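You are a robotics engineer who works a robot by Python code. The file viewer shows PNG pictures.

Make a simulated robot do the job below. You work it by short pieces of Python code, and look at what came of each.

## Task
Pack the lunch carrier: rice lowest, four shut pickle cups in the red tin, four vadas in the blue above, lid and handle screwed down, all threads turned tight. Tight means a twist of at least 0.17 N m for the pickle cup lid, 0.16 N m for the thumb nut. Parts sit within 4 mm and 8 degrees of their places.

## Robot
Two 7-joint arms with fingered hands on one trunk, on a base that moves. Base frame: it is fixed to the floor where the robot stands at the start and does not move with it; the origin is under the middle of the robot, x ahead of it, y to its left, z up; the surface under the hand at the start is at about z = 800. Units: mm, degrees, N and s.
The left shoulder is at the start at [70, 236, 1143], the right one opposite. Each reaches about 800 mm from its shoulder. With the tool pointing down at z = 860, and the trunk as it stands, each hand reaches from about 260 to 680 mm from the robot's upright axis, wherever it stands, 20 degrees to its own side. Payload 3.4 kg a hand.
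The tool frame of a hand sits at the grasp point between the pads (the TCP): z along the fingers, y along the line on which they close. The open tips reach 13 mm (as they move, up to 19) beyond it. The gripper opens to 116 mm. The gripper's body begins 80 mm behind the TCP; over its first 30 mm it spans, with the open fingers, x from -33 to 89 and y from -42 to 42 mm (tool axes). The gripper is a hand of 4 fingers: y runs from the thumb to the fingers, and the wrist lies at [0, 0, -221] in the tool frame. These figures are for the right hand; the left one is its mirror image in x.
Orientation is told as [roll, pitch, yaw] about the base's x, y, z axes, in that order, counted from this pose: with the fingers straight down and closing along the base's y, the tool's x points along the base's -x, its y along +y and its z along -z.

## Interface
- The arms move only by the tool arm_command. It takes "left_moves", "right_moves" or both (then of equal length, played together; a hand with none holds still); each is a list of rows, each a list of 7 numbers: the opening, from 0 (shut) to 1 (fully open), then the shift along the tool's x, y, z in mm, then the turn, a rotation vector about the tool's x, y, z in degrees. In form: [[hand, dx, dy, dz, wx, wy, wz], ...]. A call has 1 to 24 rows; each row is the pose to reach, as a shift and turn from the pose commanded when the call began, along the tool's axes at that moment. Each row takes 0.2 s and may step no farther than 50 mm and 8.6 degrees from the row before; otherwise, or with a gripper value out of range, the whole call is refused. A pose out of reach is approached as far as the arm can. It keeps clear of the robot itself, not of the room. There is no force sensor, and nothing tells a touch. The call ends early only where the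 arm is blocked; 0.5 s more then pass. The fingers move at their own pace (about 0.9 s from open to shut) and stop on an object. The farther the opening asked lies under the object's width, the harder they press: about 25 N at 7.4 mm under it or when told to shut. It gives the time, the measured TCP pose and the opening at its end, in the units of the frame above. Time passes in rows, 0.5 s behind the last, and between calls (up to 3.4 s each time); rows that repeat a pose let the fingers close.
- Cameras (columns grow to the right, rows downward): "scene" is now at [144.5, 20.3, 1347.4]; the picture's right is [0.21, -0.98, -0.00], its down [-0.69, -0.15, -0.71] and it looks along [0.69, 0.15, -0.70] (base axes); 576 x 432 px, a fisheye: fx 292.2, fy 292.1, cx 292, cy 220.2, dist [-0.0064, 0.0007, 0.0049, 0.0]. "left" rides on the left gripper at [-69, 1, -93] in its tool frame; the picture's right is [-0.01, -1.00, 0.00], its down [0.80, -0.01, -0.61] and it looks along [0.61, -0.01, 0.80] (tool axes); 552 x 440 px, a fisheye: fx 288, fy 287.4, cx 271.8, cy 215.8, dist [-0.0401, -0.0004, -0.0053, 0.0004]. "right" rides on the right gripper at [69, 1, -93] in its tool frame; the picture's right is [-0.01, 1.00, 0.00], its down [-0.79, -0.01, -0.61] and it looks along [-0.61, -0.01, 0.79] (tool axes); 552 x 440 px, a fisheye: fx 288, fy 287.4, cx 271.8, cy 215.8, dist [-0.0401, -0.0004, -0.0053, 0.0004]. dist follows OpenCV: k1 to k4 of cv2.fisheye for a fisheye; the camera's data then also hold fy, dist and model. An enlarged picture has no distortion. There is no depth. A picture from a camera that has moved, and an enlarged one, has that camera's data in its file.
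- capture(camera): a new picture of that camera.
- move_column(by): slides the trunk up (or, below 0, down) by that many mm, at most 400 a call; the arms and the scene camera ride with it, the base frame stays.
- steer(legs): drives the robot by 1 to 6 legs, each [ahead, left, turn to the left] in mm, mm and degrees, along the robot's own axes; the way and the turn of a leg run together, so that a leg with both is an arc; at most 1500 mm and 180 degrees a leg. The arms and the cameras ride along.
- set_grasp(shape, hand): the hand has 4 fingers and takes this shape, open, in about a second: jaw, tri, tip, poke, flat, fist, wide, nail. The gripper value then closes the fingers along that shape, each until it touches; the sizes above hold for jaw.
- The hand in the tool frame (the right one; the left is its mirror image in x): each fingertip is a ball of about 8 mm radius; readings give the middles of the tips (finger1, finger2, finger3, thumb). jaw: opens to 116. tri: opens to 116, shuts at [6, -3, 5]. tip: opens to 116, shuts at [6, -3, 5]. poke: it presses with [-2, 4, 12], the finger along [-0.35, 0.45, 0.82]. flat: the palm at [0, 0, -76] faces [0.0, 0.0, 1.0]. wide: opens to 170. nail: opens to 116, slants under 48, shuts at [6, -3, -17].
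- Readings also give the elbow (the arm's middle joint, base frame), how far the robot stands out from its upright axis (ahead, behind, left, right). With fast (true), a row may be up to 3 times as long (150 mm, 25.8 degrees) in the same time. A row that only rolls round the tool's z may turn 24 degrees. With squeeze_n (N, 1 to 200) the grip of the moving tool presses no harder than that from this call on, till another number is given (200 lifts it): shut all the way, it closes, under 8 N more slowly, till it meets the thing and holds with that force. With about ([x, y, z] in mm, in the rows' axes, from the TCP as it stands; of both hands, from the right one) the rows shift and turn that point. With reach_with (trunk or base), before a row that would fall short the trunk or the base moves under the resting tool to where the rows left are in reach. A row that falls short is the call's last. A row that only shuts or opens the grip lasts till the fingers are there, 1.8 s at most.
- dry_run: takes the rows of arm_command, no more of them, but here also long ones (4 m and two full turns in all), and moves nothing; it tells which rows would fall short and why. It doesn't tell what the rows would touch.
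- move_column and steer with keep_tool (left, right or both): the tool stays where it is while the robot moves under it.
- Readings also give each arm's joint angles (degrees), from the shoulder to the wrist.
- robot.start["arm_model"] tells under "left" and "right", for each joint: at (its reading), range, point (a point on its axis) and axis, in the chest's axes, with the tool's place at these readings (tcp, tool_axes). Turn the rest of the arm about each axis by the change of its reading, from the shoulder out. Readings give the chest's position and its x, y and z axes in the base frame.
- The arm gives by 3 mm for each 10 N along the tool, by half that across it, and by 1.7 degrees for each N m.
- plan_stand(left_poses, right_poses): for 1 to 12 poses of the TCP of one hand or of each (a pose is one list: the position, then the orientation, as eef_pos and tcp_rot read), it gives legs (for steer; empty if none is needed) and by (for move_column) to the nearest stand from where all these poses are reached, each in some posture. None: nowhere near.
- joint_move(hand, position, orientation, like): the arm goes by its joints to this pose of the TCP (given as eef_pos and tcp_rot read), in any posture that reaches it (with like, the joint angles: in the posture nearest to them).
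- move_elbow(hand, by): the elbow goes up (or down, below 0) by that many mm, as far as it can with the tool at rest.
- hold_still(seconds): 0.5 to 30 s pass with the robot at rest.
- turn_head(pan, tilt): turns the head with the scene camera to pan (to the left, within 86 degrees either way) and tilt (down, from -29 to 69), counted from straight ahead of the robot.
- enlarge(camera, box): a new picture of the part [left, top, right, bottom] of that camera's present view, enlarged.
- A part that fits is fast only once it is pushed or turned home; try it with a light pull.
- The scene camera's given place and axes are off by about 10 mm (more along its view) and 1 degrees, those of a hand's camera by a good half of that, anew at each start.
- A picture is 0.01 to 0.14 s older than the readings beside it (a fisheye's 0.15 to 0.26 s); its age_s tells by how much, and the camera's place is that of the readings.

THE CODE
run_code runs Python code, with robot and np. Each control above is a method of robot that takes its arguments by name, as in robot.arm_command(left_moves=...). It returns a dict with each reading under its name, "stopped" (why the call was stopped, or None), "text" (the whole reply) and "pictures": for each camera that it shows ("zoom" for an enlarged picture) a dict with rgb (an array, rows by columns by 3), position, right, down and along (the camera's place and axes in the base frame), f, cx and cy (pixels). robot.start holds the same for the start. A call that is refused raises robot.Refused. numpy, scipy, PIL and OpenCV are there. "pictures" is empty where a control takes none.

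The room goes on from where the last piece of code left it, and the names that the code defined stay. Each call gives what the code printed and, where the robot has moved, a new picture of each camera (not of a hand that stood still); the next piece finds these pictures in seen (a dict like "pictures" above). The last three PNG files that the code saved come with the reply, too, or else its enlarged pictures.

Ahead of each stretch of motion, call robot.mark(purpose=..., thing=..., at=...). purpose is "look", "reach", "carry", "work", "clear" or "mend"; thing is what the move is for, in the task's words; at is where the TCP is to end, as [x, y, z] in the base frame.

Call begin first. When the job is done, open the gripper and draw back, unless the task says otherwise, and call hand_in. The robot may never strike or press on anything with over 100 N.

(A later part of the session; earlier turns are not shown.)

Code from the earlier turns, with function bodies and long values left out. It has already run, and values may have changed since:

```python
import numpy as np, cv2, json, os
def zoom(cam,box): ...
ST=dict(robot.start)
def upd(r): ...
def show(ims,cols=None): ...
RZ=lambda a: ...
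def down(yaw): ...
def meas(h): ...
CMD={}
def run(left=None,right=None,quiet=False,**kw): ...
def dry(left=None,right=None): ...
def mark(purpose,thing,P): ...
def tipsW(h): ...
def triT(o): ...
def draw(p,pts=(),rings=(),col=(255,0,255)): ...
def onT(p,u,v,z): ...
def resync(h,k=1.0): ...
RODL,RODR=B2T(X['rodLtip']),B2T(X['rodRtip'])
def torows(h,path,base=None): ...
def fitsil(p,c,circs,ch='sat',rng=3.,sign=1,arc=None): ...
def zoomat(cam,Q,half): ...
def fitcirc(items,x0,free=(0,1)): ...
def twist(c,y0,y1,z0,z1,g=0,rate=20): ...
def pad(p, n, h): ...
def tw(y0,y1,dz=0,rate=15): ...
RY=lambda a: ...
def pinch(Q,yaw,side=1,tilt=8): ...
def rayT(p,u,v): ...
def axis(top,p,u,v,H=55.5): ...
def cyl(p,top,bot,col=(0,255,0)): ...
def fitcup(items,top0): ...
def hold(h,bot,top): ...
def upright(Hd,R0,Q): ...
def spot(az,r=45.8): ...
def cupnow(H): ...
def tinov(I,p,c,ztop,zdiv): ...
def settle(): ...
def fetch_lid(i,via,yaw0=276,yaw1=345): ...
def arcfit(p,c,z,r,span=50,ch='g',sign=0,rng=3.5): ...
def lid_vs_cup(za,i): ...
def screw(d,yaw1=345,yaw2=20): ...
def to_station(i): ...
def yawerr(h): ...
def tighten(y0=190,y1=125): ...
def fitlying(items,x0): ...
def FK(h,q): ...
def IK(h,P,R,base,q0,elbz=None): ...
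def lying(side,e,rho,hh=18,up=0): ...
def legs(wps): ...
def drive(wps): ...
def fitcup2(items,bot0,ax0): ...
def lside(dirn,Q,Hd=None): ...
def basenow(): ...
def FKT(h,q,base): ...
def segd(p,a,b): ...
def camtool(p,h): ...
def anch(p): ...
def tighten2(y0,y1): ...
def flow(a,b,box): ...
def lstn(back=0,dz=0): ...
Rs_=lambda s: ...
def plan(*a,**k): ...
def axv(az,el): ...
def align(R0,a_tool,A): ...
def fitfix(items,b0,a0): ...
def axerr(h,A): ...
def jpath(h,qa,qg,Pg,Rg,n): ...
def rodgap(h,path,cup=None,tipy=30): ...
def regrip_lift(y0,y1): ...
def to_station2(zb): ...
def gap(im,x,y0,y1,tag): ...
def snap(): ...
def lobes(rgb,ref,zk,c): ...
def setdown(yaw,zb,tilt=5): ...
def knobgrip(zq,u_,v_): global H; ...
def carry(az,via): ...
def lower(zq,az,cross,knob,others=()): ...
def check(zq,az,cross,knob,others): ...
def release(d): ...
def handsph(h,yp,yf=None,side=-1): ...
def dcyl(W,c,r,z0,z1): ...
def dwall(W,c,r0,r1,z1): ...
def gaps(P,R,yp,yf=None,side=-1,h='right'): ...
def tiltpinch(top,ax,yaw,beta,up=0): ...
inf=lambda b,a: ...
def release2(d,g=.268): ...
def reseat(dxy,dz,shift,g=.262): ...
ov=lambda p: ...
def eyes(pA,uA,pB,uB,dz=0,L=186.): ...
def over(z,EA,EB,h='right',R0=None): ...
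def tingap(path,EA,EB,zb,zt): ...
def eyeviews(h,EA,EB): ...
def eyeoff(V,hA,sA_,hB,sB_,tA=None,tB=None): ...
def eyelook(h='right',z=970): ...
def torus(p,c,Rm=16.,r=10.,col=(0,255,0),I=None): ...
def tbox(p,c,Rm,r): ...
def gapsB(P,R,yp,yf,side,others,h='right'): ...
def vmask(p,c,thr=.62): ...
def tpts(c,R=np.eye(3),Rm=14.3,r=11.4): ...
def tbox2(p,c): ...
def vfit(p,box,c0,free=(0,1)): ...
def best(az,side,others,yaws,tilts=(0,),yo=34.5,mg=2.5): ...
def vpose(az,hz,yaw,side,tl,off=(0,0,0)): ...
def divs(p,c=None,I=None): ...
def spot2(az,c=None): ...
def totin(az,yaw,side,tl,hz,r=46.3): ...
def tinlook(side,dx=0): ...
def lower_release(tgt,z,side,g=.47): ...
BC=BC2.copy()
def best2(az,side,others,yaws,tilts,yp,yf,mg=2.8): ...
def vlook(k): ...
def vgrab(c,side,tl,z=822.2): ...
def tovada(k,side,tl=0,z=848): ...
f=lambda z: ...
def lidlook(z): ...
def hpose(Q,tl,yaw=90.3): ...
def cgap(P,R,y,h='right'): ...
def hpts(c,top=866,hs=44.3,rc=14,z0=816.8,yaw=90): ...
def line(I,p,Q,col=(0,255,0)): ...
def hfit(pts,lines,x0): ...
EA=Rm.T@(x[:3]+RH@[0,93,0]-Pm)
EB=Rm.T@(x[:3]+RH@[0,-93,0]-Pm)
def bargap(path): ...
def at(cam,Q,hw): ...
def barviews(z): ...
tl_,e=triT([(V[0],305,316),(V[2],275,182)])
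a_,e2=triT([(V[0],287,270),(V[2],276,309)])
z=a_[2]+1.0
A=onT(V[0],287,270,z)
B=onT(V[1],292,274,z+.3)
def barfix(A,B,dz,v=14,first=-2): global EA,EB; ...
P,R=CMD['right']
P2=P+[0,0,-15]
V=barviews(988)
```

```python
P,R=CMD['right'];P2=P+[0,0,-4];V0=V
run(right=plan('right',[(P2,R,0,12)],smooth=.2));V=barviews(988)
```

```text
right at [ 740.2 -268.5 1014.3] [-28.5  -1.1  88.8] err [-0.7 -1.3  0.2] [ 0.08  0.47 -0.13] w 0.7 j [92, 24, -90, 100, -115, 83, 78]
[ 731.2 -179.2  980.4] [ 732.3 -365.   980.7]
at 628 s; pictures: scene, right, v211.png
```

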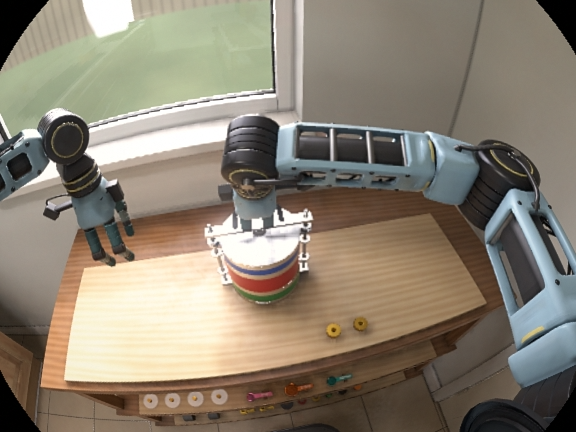

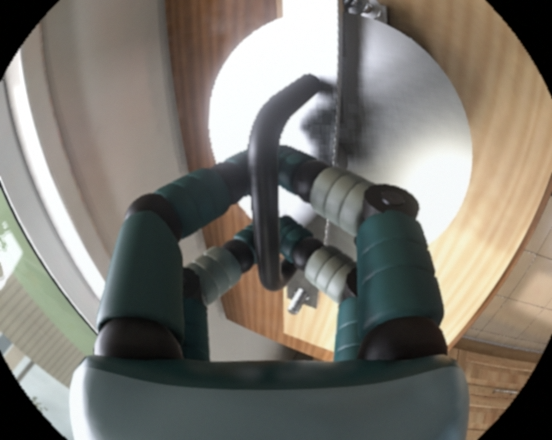

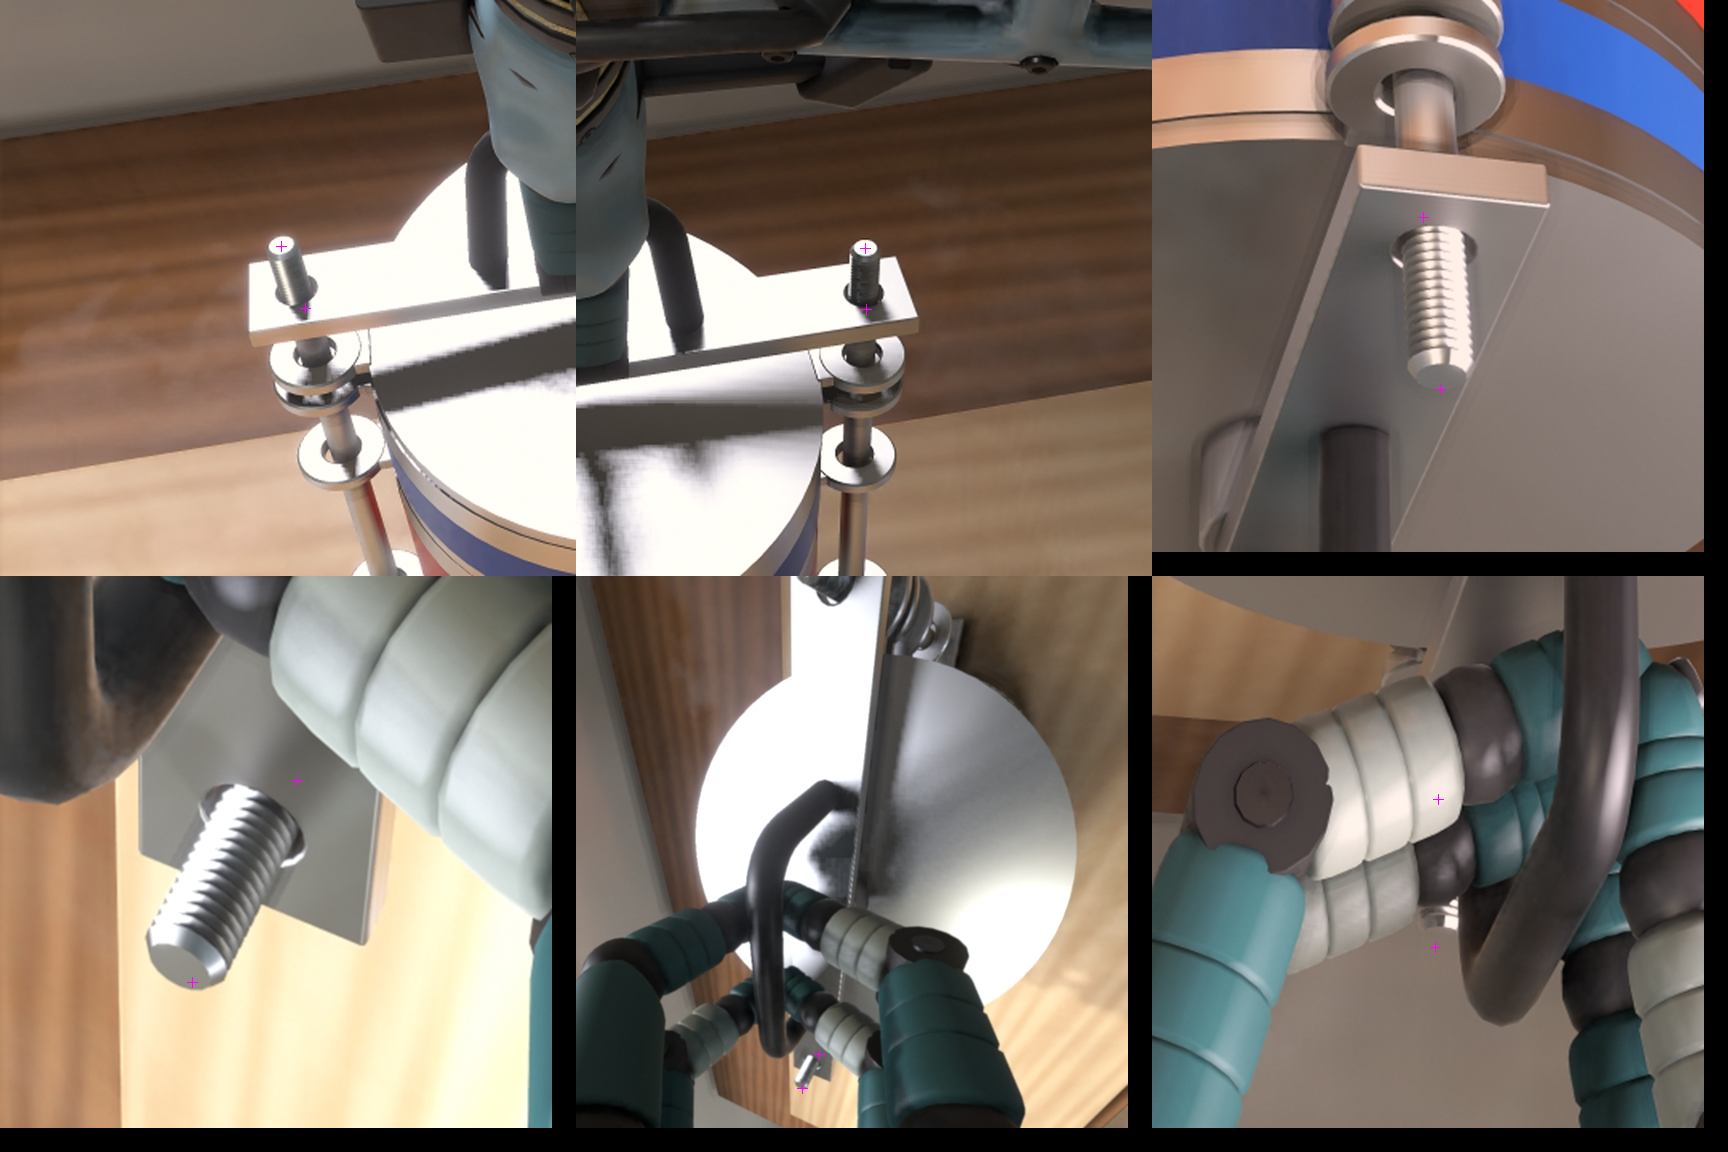

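```python
GP=hpts([732.1,-271],1029,rc=16,z0=987)
GP=np.array([GP[i]+(GP[i+1]-GP[i])*s for i in range(len(GP)-1) for s in(0,.33,.66)])
def ngap(P,R,yp,yf,side,h='right'):
    C_,rad=handsph(h,yp,yf,side);W=P+C_@R.T
    g=(np.linalg.norm(W[:,None]-GP[None],axis=2).min(1)-5.5-rad).min()
    q=np.abs(W-[732.1,-271,983])-[11.4,104.4,4];b=(np.linalg.norm(np.maximum(q,0),axis=1)-rad).min()
    return round(float(g),1),round(float(b),1)
for z in(1014,999):
  for side in(1,-1):
    print('z',z,'side',side)
    for yp,yf in((20,6),(28,28)):
        print('  ',yp,' '.join('%d:%d'%(y,ngap(*pinch([*RODR[:2],z],y,side,0),yp,yf,side)[0]) for y in range(0,360,10)))
```

```text
z 1014 side 1
   20 0:9 10:10 20:12 30:15 40:11 50:5 60:0 70:-2 80:-3 90:-1 100:-3 110:-2 120:0 130:5 140:11 150:15 160:12 170:10 180:9 190:10 200:12 210:15 220:19 230:24 240:28 250:31 260:35 270:38 280:35 290:32 300:28 310:24 320:20 330:15 340:12 350:10
   28 0:1 10:3 20:7 30:1 40:-7 50:-11 60:-8 70:0 80:7 90:15 100:8 110:0 120:-8 130:-10 140:-7 150:1 160:7 170:3 180:1 190:3 200:7 210:12 220:18 230:23 240:28 250:33 260:37 270:42 280:38 290:33 300:28 310:23 320:18 330:12 340:7 350:3
z 1014 side -1
   20 0:9 10:10 20:12 30:15 40:19 50:24 60:28 70:31 80:35 90:38 100:35 110:32 120:28 130:24 140:20 150:15 160:12 170:10 180:9 190:10 200:12 210:15 220:11 230:5 240:0 250:-2 260:-3 270:-1 280:-3 290:-2 300:0 310:5 320:11 330:15 340:12 350:10
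   28 0:1 10:3 20:7 30:12 40:18 50:23 60:28 70:33 80:37 90:42 100:38 110:33 120:28 130:23 140:18 150:12 160:7 170:3 180:1 190:3 200:7 210:1 220:-7 230:-11 240:-8 250:0 260:7 270:15 280:8 290:0 300:-8 310:-10 320:-7 330:1 340:7 350:3
z 999 side 1
   20 0:1 10:3 20:6 30:10 40:3 50:-1 60:-6 70:-6 80:-4 90:-1 100:-4 110:-6 120:-6 130:-2 140:3 150:9 160:7 170:3 180:1 190:3 200:6 210:11 220:17 230:22 240:27 250:31 260:35 270:36 280:35 290:32 300:27 310:22 320:17 330:12 340:7 350:3
   28 0:-5 10:-2 20:3 30:-3 40:-12 50:-11 60:-8 70:0 80:7 90:15 100:8 110:0 120:-8 130:-11 140:-13 150:-3 160:3 170:-2 180:-5 190:-2 200:3 210:10 220:16 230:22 240:28 250:33 260:36 270:36 280:36 290:33 300:28 310:22 320:16 330:10 340:3 350:-2
z 999 side -1
   20 0:1 10:3 20:6 30:11 40:17 50:22 60:27 70:31 80:35 90:38 100:35 110:32 120:27 130:22 140:17 150:12 160:7 170:3 180:1 190:3 200:6 210:10 220:3 230:-1 240:-6 250:-6 260:-4 270:-1 280:-4 290:-6 300:-6 310:-2 320:3 330:9 340:7 350:3
   28 0:-5 10:-2 20:3 30:10 40:16 50:22 60:28 70:33 80:37 90:42 100:38 110:33 120:28 130:22 140:16 150:10 160:3 170:-2 180:-5 190:-2 200:3 210:-3 220:-12 230:-11 240:-8 250:0 260:7 270:15 280:8 290:0 300:-8 310:-11 320:-13 330:-3 340:3 350:-2
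at 628 s; pictures: none, as the robot has not moved
```

```python
N1=np.array([558.5,-385.6]);N2=np.array([558.9,-445.6])
resync('right');P,R=CMD['right']
p1=plan('right',[(P+R@[0,0,-1.5],R,.25,8,41,.5)],smooth=.2)
Ph,Rh=pinch([*N2,846],135,-1,0)
p2=plan('right',[(P+R@[0,0,-48],R,.25,80),([665,-310,1085],RY(-20)@down(100),.3,200),([580,-420,990],RY(-4)@down(128),.38,220),(Ph+[0,0,45],Rh,.38,220),(Ph,Rh,.38,110)],start=p1[-1][:2],g0=.25)
print([ngap(p,r,8+58*g,8+58*g,1) for p,r,g in p1+p2[:9]]);print([cgap(p,r,30)[:2] for p,r,g in p2[4:]])
mark('clear','handle',p2[3][0]);run(right=p1+p2[:4],quiet=True)
zs=zoomat('scene',[*BC,975],115);show([zs['rgb']])
```

```text
[(3.8, 8.3), (8.0, 6.4), (9.7, 4.5), (10.4, 3.5), (11.3, 6.9), (8.8, 16.7), (10.2, 31.1), (18.9, 48.1), (32.7, 72.0), (49.2, 86.5), (60.7, 81.5), (75.9, 73.8), (93.0, 77.3)]
[(75.9, 76.0), (84.4, 76.8), (86.8, 67.0), (69.0, 61.5), (68.0, 71.8), (81.9, 81.1), (84.4, 85.4), (86.7, 93.8), (94.8, 99.7), (97.1, 101.3), (97.1, 101.3), (97.1, 101.3)]
at 631 s; pictures: scene, right, v212.png
```

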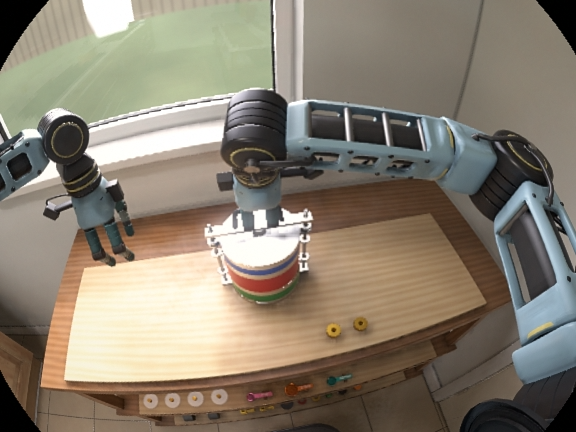

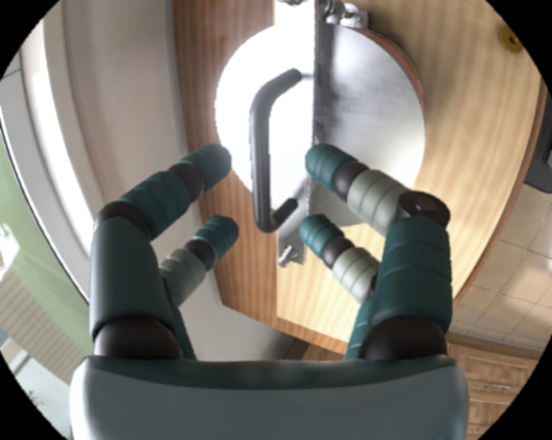

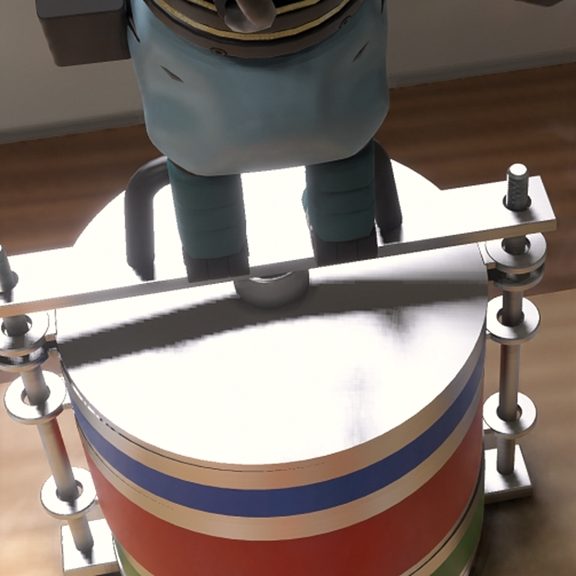

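```python
mark('reach','thumb nut',Ph);run(right=p2[4:])
pn=anch(zoomat('right',[*N2,820],28));zs=zoomat('scene',[*BC,975],125);zn=zoomat('scene',[*N1,818],20)
show([draw(pn,pts=[[*N2,824.5]],rings=[([*N2,824.5],15),([*N2,809],15)]),zs['rgb'],zn['rgb']])
```

```text
right at [ 571.7 -457.8  851.4] [  0.   -0.2 134.7] err [-0.6  1.3  0.7] [ 0.14  0.14 -0.3 ] w 42.6 j [74, 64, -96, 123, -107, 77, 16]
at 634 s; pictures: scene, right, v213.png
```

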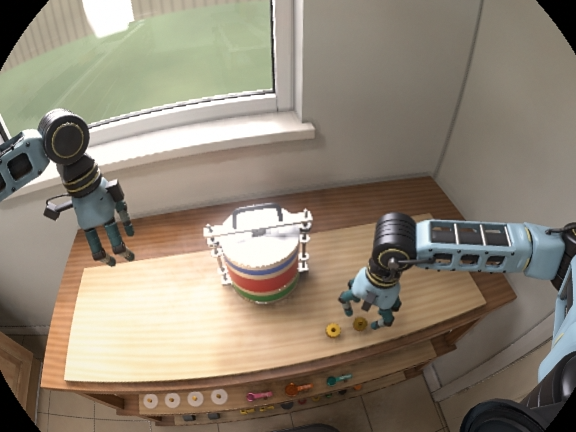

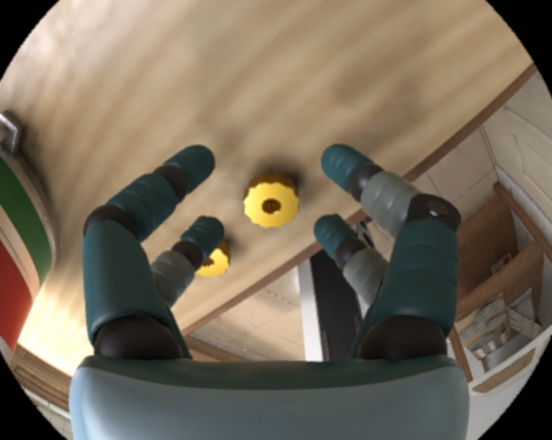

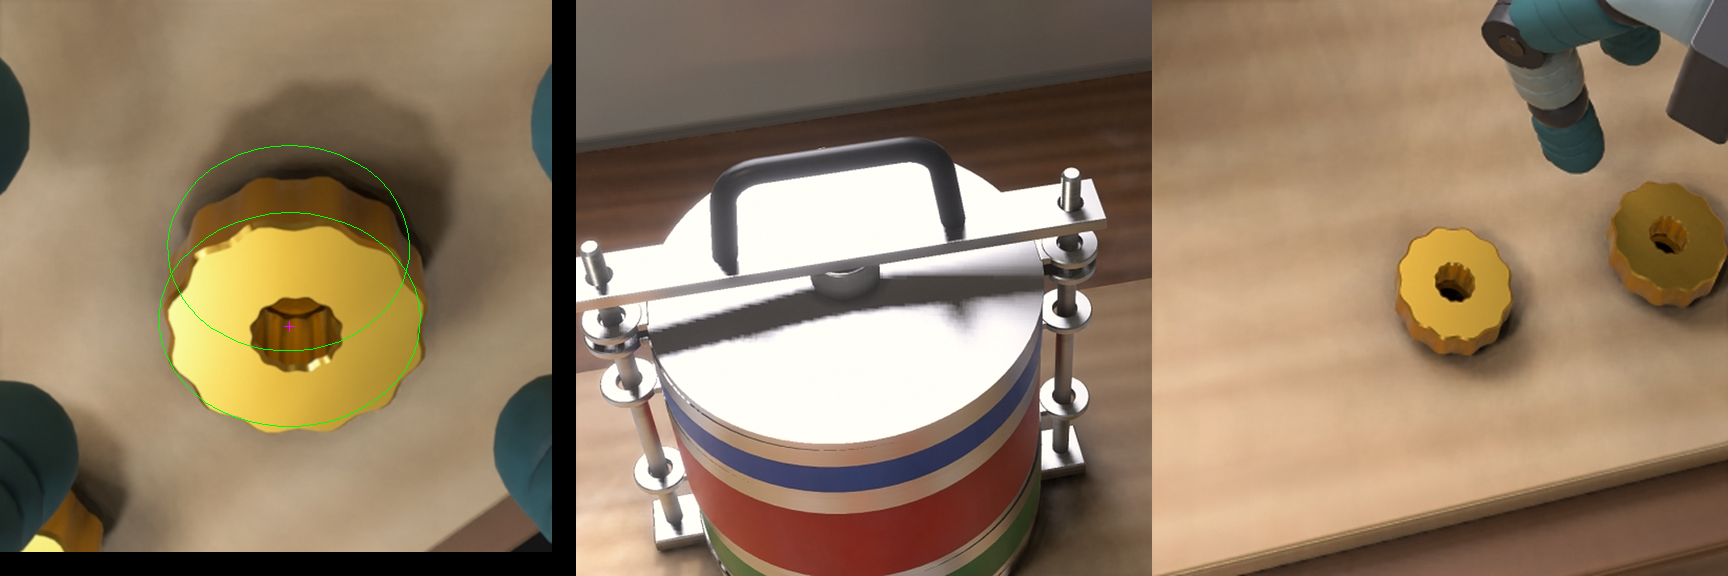

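```python
c,e=triT([(pn,296,334),(zn,516,233)]);print(c,e,onT(pn,296,334,824.5))
c2,e=fitcirc([(pn,[(167,322),(426,350),(268,432),(335,432),(283,224),(345,228)],0,15)],[*N2,824.5],(0,1,2));print(c2,e)
c=onT(pn,296,334,824.0)
resync('right');Pg,Rg=pinch([*c[:2],820.4],135,-1,0)
mark('reach','thumb nut',Pg)
run(right=plan('right',[(Pg+[0,0,8],Rg,.35,60),(Pg,Rg,.35,25)],smooth=.3))
Pm,Rm=meas('right');o_=Rm.T@(np.r_[c[:2],824]-Pm);print('nut top in tool',o_.round(1),tipsW('right').tolist())
pn=anch(zoom('right',[205,170,335,300]));show([draw(pn,pts=[[*c[:2],824]],rings=[([*c[:2],824],15)])])
```

```text
[ 557.9 -446.5  826. ] [0.6 0.6] [ 557.6 -445.3  824.5]
[ 557.78 -445.85  825.47] 0.14
right at [ 570.6 -457.3  825.6] [  0.   -0.2 134.7] err [-0.3  1.1  0.5] [ 0.14  0.14 -0.3 ] w 39.8 j [71, 62, -98, 121, -110, 74, 17]
nut top in tool [-18.    0.7   1.7] [[563.5, -490.2, 821.3], [537.4, -464.2, 819.7], [578.0, -423.2, 820.7], [604.0, -451.6, 821.3]]
at 635 s; pictures: scene, right, v214.png
```

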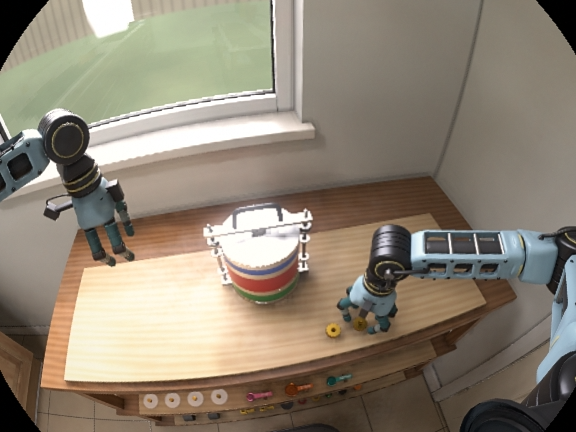

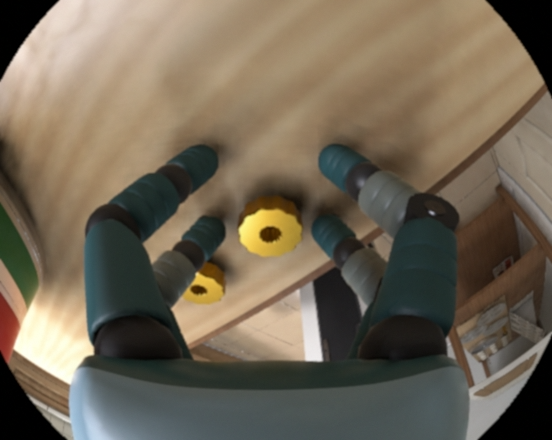

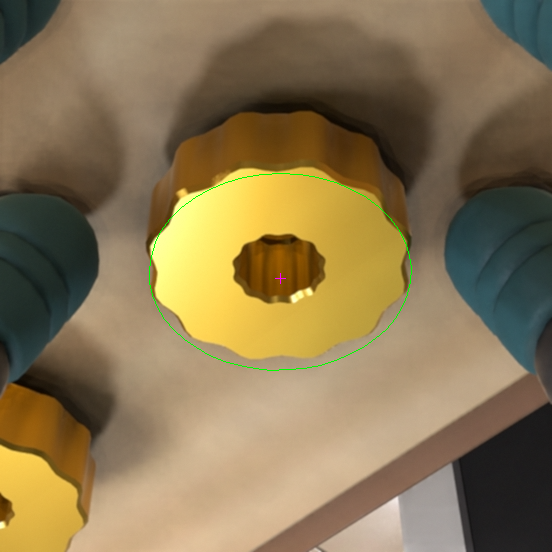

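```python
pn=anch(zoom('right',[205,170,335,300]));zs=zoomat('scene',[*N2,820],25)
def nutfit(p,z0):
    a=p['rgb'].astype(float);m=((a[...,0]>170)&(a[...,1]>130)&(a[...,2]<a[...,1]*.62)).astype(np.uint8)
    m=cv2.morphologyEx(m,cv2.MORPH_OPEN,np.ones((5,5),np.uint8));cs,_=cv2.findContours(m,cv2.RETR_EXTERNAL,cv2.CHAIN_APPROX_NONE);cn=max(cs,key=cv2.contourArea)
    h=cv2.convexHull(cn)[:,0];return fitcirc([(p,[tuple(q) for q in h],0,14.8)],z0,(0,1,2))
c,e=nutfit(pn,[*c[:2],824]);print(c,e,Rm.T@(c-Pm))
show([draw(pn,pts=[c]+list(tipsW('right')),rings=[(c,15)]),draw(zs,pts=[c])])
```

```text
[ 558.58 -445.69  823.7 ] 0.72 [-16.71534648   0.32441958   1.95835938]
at 635 s; pictures: v215.png
```

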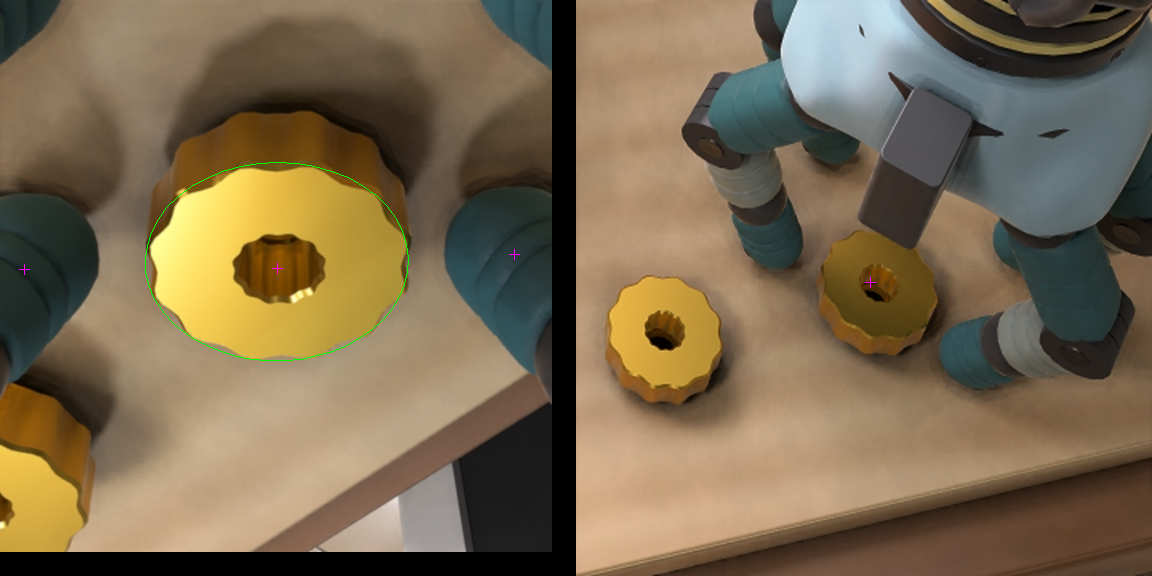

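```python
P,R=CMD['right'];P2=P+R@[2.7,0.2,0.3]
run(right=[(P+R@[1.8,.1,0],R,.33),(P2,R,.31),(P2,R,0.)])
print(ST['right_fingertips'])
upd(robot.hold_still(seconds=.5));print(ST['right_fingertips'])
pn=anch(zoom('right',[205,170,335,300]));zs=zoomat('scene',[*N2,820],25)
Pm,Rm=meas('right');show([draw(pn,pts=list(tipsW('right'))),zs['rgb']])
```

```text
right at [ 571.4 -460.3  825.6] [3.000e-01 1.000e-01 1.345e+02] err [-1.2  0.2  0.8] [-0.28  0.14 -0.5 ] w 23.8 j [72, 62, -98, 120, -110, 74, 16]
[[19.1, 20.7, 5.4], [-19.2, 25.3, 4.4], [-19.0, -25.8, 6.0], [18.7, -16.8, 4.5]]
[[19.2, 11.9, 4.2], [-19.2, 25.3, 4.4], [-18.8, -25.4, 5.5], [19.5, -11.3, 5.2]]
at 637 s; pictures: scene, right, v216.png
```

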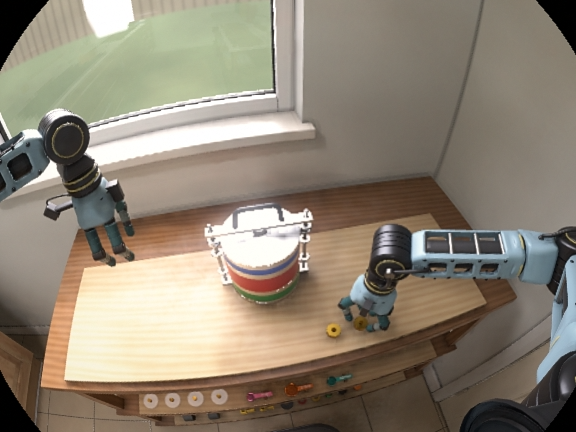

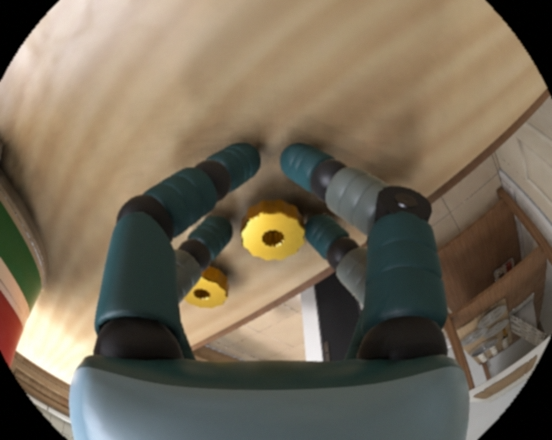

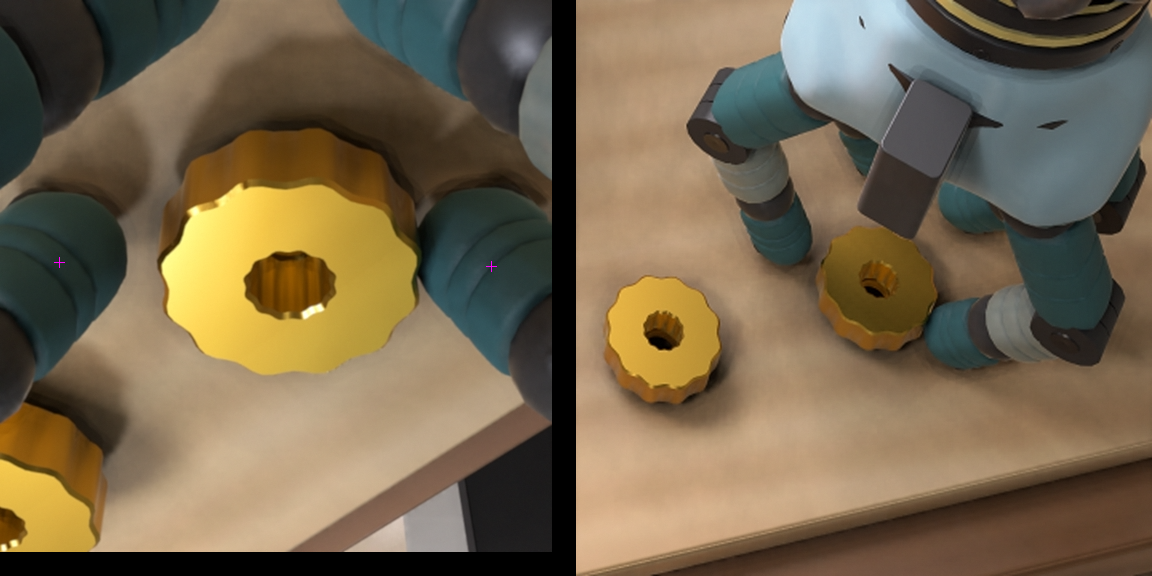

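```python
P,R=CMD['right'];P2=P+[0,0,1.4]
run(right=[(P2,R,0.)]*3);print(ST['right_fingertips'])
pn=anch(zoom('right',[205,170,335,300]));zs=zoomat('scene',[*N2,820],25)
Pm,Rm=meas('right');show([draw(pn,pts=list(tipsW('right'))),zs['rgb']])
```

```text
right at [ 572.  -461.4  826.2] [ 1.000e-01 -4.000e-01  1.347e+02] err [-0.6 -0.9  0. ] [ 0.21  0.35 -0.3 ] w 8.0 j [71, 63, -98, 120, -110, 74, 16]
[[18.7, 6.1, 4.2], [-19.4, 19.1, 5.0], [-19.1, -19.9, 4.3], [19.1, -3.7, 3.5]]
at 638 s; pictures: scene, right, v217.png
```

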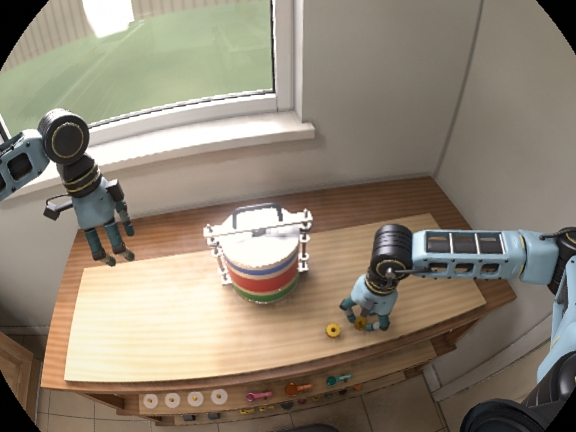

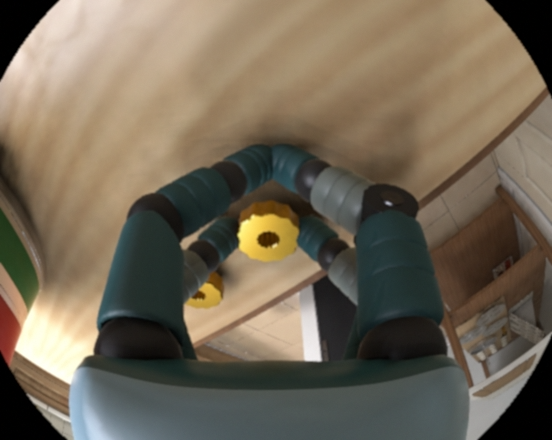

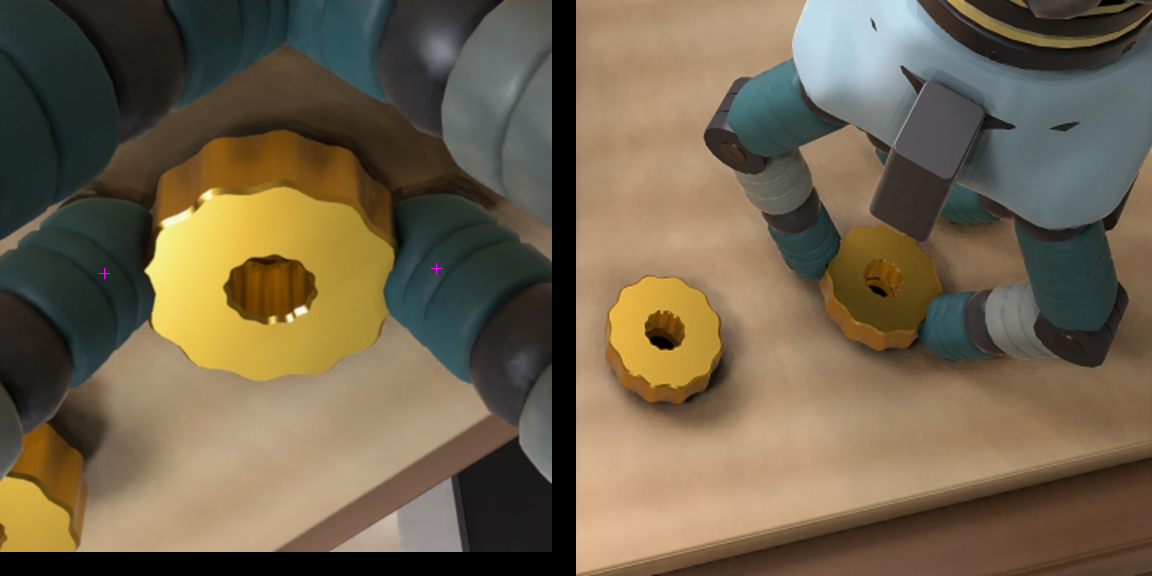

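```python
P,R=CMD['right'];p0=pn
mark('carry','thumb nut',P+[0,0,15]);run(right=plan('right',[(P+[0,0,15],R,0,35)],smooth=.2));print(ST['right_fingertips'])
pn=anch(zoom('right',[205,170,335,300]));Pm,Rm=meas('right')
c,e=nutfit(pn,Pm+Rm@[-19,0,1.5]);NT=Rm.T@(c-Pm);print(c,e,NT,flow(p0,pn,[170,190,380,370]))
zs=zoomat('scene',[*N2,835],25);show([draw(pn,pts=[c],rings=[(c,15)]),draw(zs,pts=[c],rings=[(c,15)])])
```

```text
right at [ 571.7 -460.1  839.1] [ 1.000e-01 -4.000e-01  1.348e+02] err [-0.9  0.4 -2.1] [ 0.21  0.35 -0.2 ] w 8.0 j [73, 64, -96, 122, -108, 76, 16]
[[18.7, 6.1, 4.2], [-19.4, 19.1, 5.0], [-19.1, -19.9, 4.3], [19.1, -3.7, 3.5]]
[ 558.87 -445.54  838.14] 1.44 [-19.35991481  -1.16678737   1.09314853] [ 0.44 -0.12]
at 640 s; pictures: scene, right, v218.png
```

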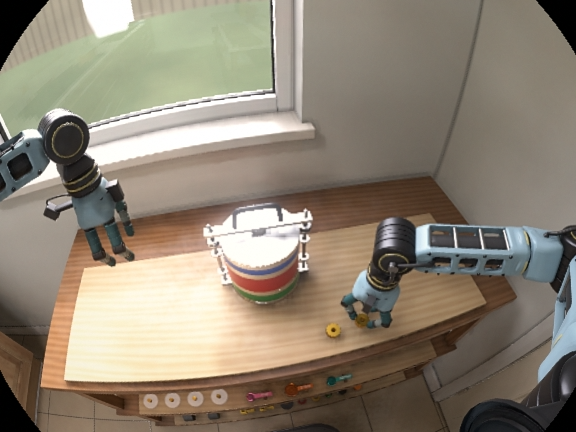

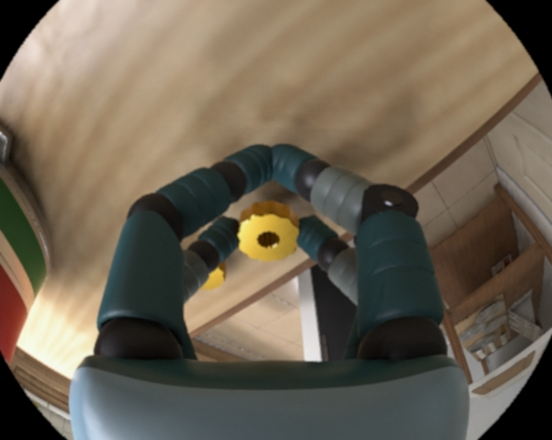

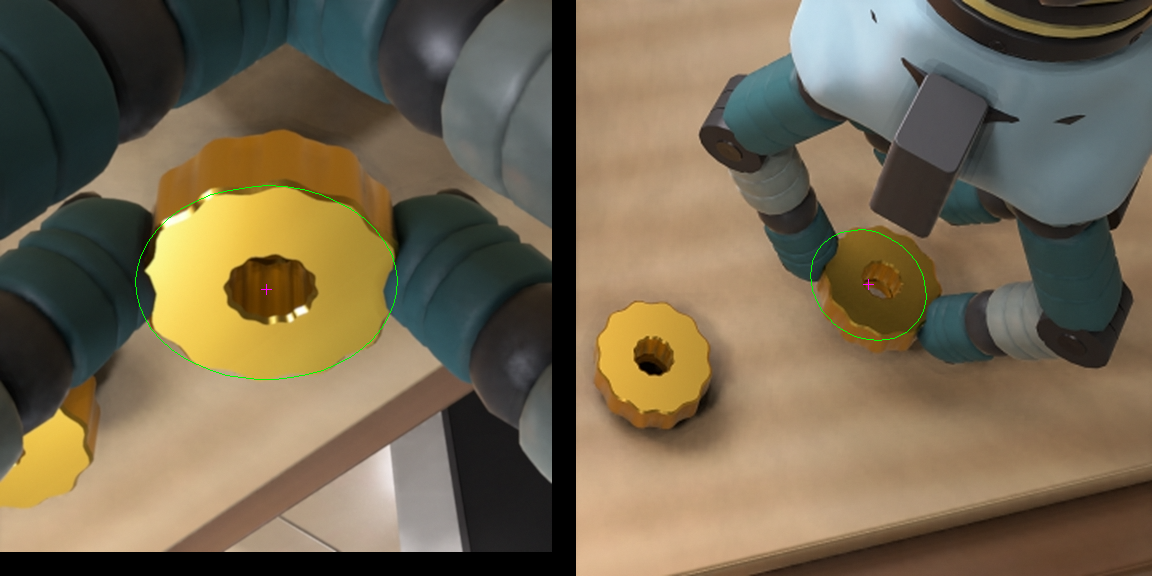

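```python
NT=np.array([-19.4,-.7,1.1]);TR=np.array([732.4,-363.9]);TL=np.array([731.8,-178.1])
def npose(c,ztop,yaw,nt=None):
    R=down(yaw);return np.r_[c[:2],ztop]-R@(NT if nt is None else nt),R
resync('right');P,R=CMD['right'];Pt,Rt=npose(TR,1036,205)
pa=plan('right',[(P+[8,0,70],down(143),0,200),([650,-425,1045],down(180),0,230),([Pt[0]-10,Pt[1]-8,1062],Rt,0,200),([*Pt[:2],1052],Rt,0,100),(Pt,Rt,0,60)])
print(len(pa),[min(ngap(p,r,20,6,-1)) for p,r,g in pa],[cgap(p,r,20)[:2] for p,r,g in pa]);d_=dry(right=pa)
if 'every row' in d_['text']:
    mark('carry','thumb nut',Pt);run(right=pa);settle()
    def nutviews(h,T,z):
        Pm,Rm=meas(h);c=Pm+Rm@NT;o='left' if h=='right' else 'right'
        V=[at(h,[*T,z],62),at('scene',[*T,z],14),at(o,[*T,z],24)];show([draw(p,pts=[c,[*T,1003.7]],rings=[(c,15)]) for p in V]);print('nut top',c.round(1));return V
    V=nutviews('right',TR,1018)
```

```text
14 [128.6, 121.8, 110.8, 95.6, 84.2, 81.7, 74.8, 64.2, 52.8, 48.0, 39.1, 26.8, 21.0, 19.8] [(107.9, 111.1), (106.7, 107.9), (99.2, 99.9), (87.5, 86.5), (83.6, 72.8), (85.4, 69.1), (84.6, 63.8), (82.2, 50.4), (75.8, 36.2), (76.4, 38.7), (75.9, 38.8), (67.5, 30.6), (59.1, 22.6), (56.1, 19.8)]
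14 rows; every row is in reach
right fingertips at the last pose, as now bent (base frame): [[847.0, -67.0, 1034.0], [830.0, -103.0, 1034.0], [802.0, -76.0, 1035.0], [841.0, -61.0, 1035.0]]
right at [ 753.  -356.1 1038.4] [-3.00e-01 -1.00e-01 -1.55e+02] err [2.8 0.2 1.3] [ 0.23  0.22 -0.  ] w 7.9 j [96, 24, -85, 71, -87, 98, -68]
nut top [ 735.4 -363.6 1037.1]
at 647 s; pictures: scene, right, v219.png
```

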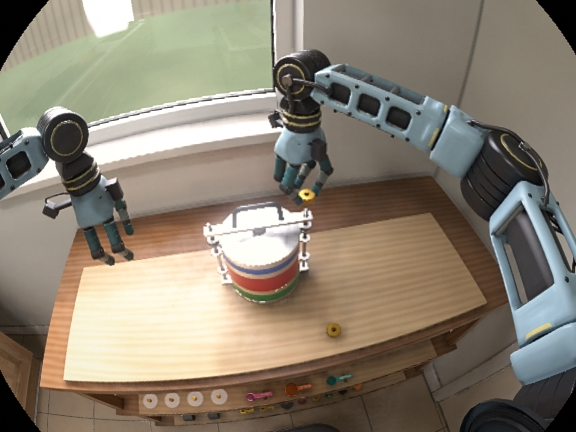

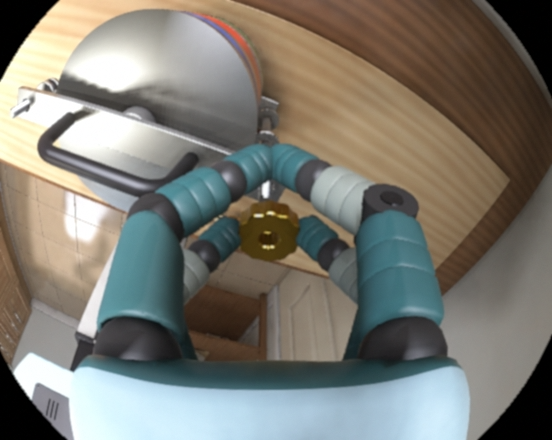

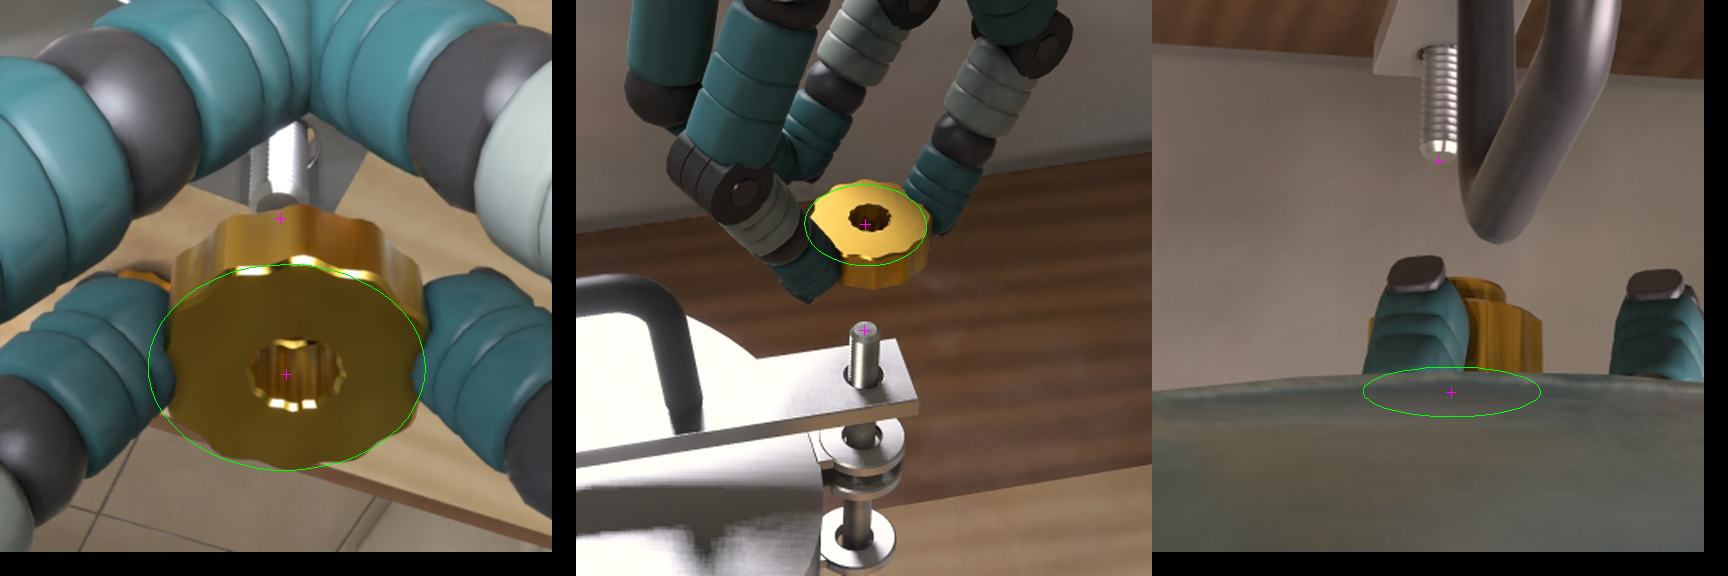

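```python
c,e=triT([(V[0],297,375),(V[1],294,218)]);t_,e2=triT([(V[0],277,206),(V[1],288,329)]);print(c,e,t_,e2,c-t_)
for z in(1036,1037,1038,1039): print(z,onT(V[1],294,218,z),onT(V[0],297,375,z))
def nline(p,u,v,t):
    o_,dv=rayT(p,u,v);return (o_+dv*(t-o_[1])/dv[1]).round(1)
print('left cam: nut',nline(V[2],303.5,330,-364),'collar bottom',nline(V[2],303.5,290,-364),'tip',nline(V[2],288,155,-364))
pn=anch(zoom('right',[205,170,335,300]));print(flow(p0,pn,[170,190,380,370]));show([p0['rgb'],pn['rgb']])
```

```text
[ 736.4 -364.7 1038. ] [0.3 0.3] [ 733.5 -363.4 1002.9] [0.5 0.5] [ 2.9 -1.3 35.1]
1036 [ 738.8 -365.7 1036. ] [ 734.8 -365.1 1036. ]
1037 [ 737.7 -365.4 1037. ] [ 735.6 -364.7 1037. ]
1038 [ 736.6 -365.1 1038. ] [ 736.5 -364.3 1038. ]
1039 [ 735.5 -364.8 1039. ] [ 737.3 -364.  1039. ]
left cam: nut [ 735.9 -364.  1028.5] collar bottom [ 735.8 -364.  1022.9] tip [ 732.5 -364.  1002.8]
[-2.3  -1.57]
at 649 s; pictures: v220.png
```

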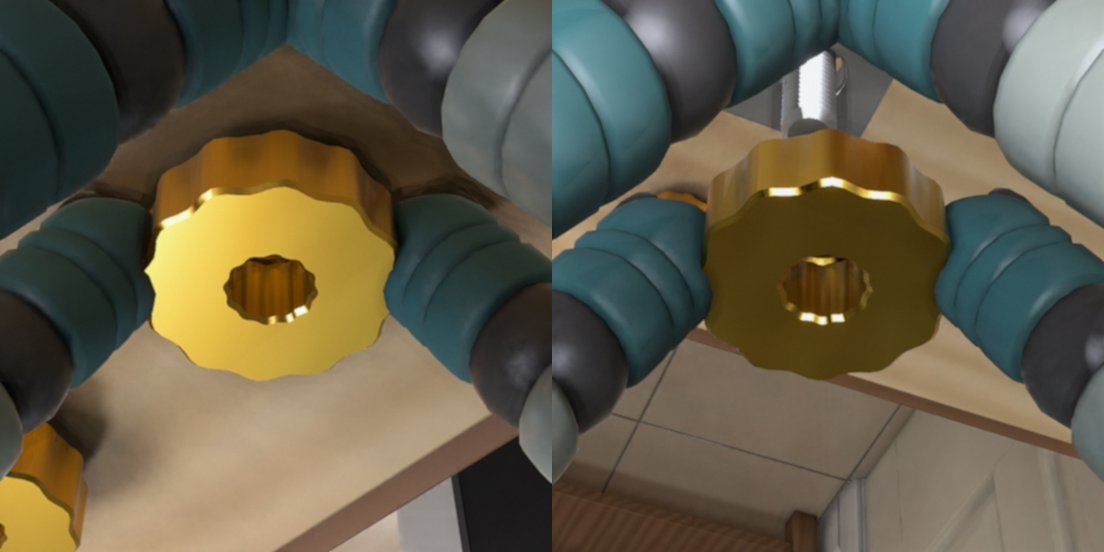

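```python
Pm,Rm=meas('right');NT=Rm.T@(np.array([736.3,-365.0,1038.2])-Pm);print(NT)
P,R=CMD['right'];P2=P+[-3.6,1.1,-16]
mark('carry','thumb nut',P2);run(right=plan('right',[(P2+[0,0,7],R,0,30),(P2,R,0,20)],smooth=.3))
V=nutviews('right',TR,1010)
```

```text
[-19.13636954   0.9235821    0.02856385]
right at [ 750.7 -356.3 1022.8] [-3.000e-01 -1.000e-01 -1.551e+02] err [ 4.1 -1.1  1.7] [ 0.23  0.22 -0.1 ] w 7.9 j [94, 25, -86, 73, -88, 96, -67]
nut top [ 733.8 -365.2 1022.8]
at 651 s; pictures: scene, right, v221.png
```

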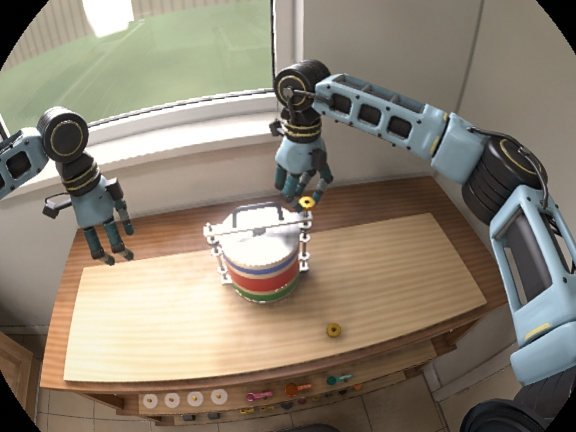

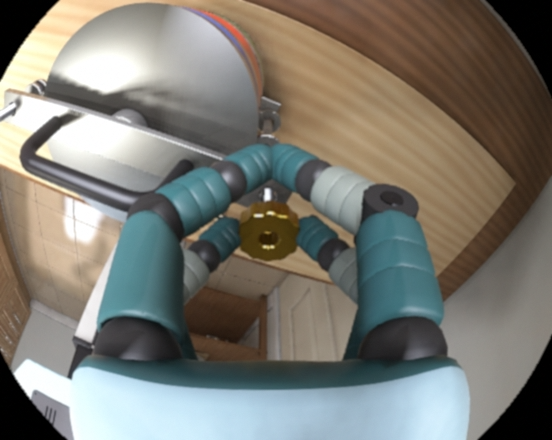

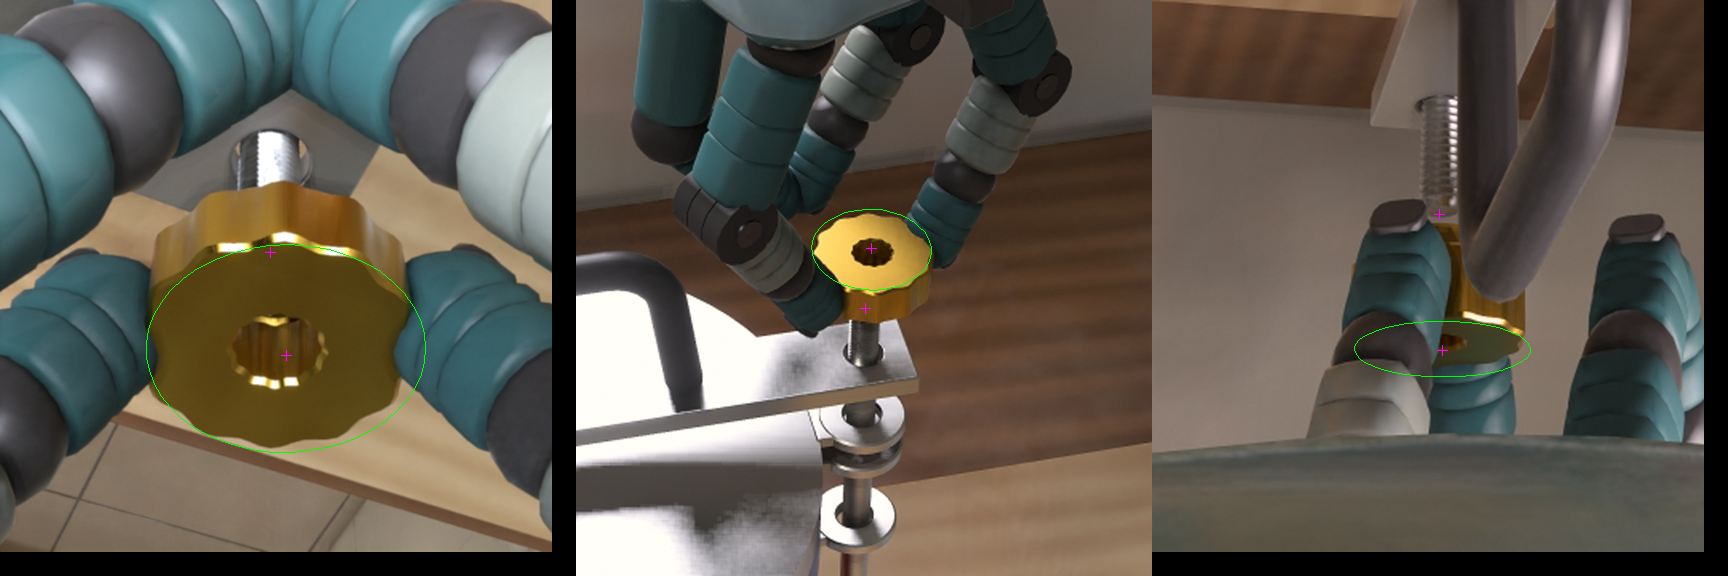

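```python
o_,dv=rayT(V[1],297,252);c=o_+dv*(732.3-o_[0])/dv[0];print('scene at n=732.3',c)
print(triT([(V[0],279,352),(V[1],297,252)]),nline(V[2],287,342,-364.8))
print('hand: bar hole',onT(V[0],271,158,987),'nut',onT(V[0],279,352,c[2]))
```

```text
scene at n=732.3 [ 732.3        -365.2735467  1023.04700873]
(array([ 733.2, -365.1, 1022. ]), array([0.5, 0.5])) [ 733.  -364.8 1021.8]
hand: bar hole [ 734.8 -362.9  987. ] nut [ 734.2 -364.2 1023. ]
at 651 s; pictures: none, as the robot has not moved
```

```python
P,R=CMD['right'];P2=P+[0,1.3,-8]
run(right=plan('right',[(P+[0,1.3,-2],R,0,10),(P2,R,0,10)],smooth=.2))
V=nutviews('right',TR,1010)
pn=anch(zoom('right',[205,170,335,300]));print(flow(p0,pn,[170,190,380,370]))
```

```text
right at [ 749.6 -355.1 1014.8] [-3.000e-01 -1.000e-01 -1.551e+02] err [ 2.9 -1.1  1.7] [ 0.23  0.22 -0.1 ] w 7.9 j [93, 25, -86, 74, -88, 96, -67]
nut top [ 732.6 -364.  1014.8]
[-0.95 -0.52]
at 656 s; pictures: scene, right, v222.png
```

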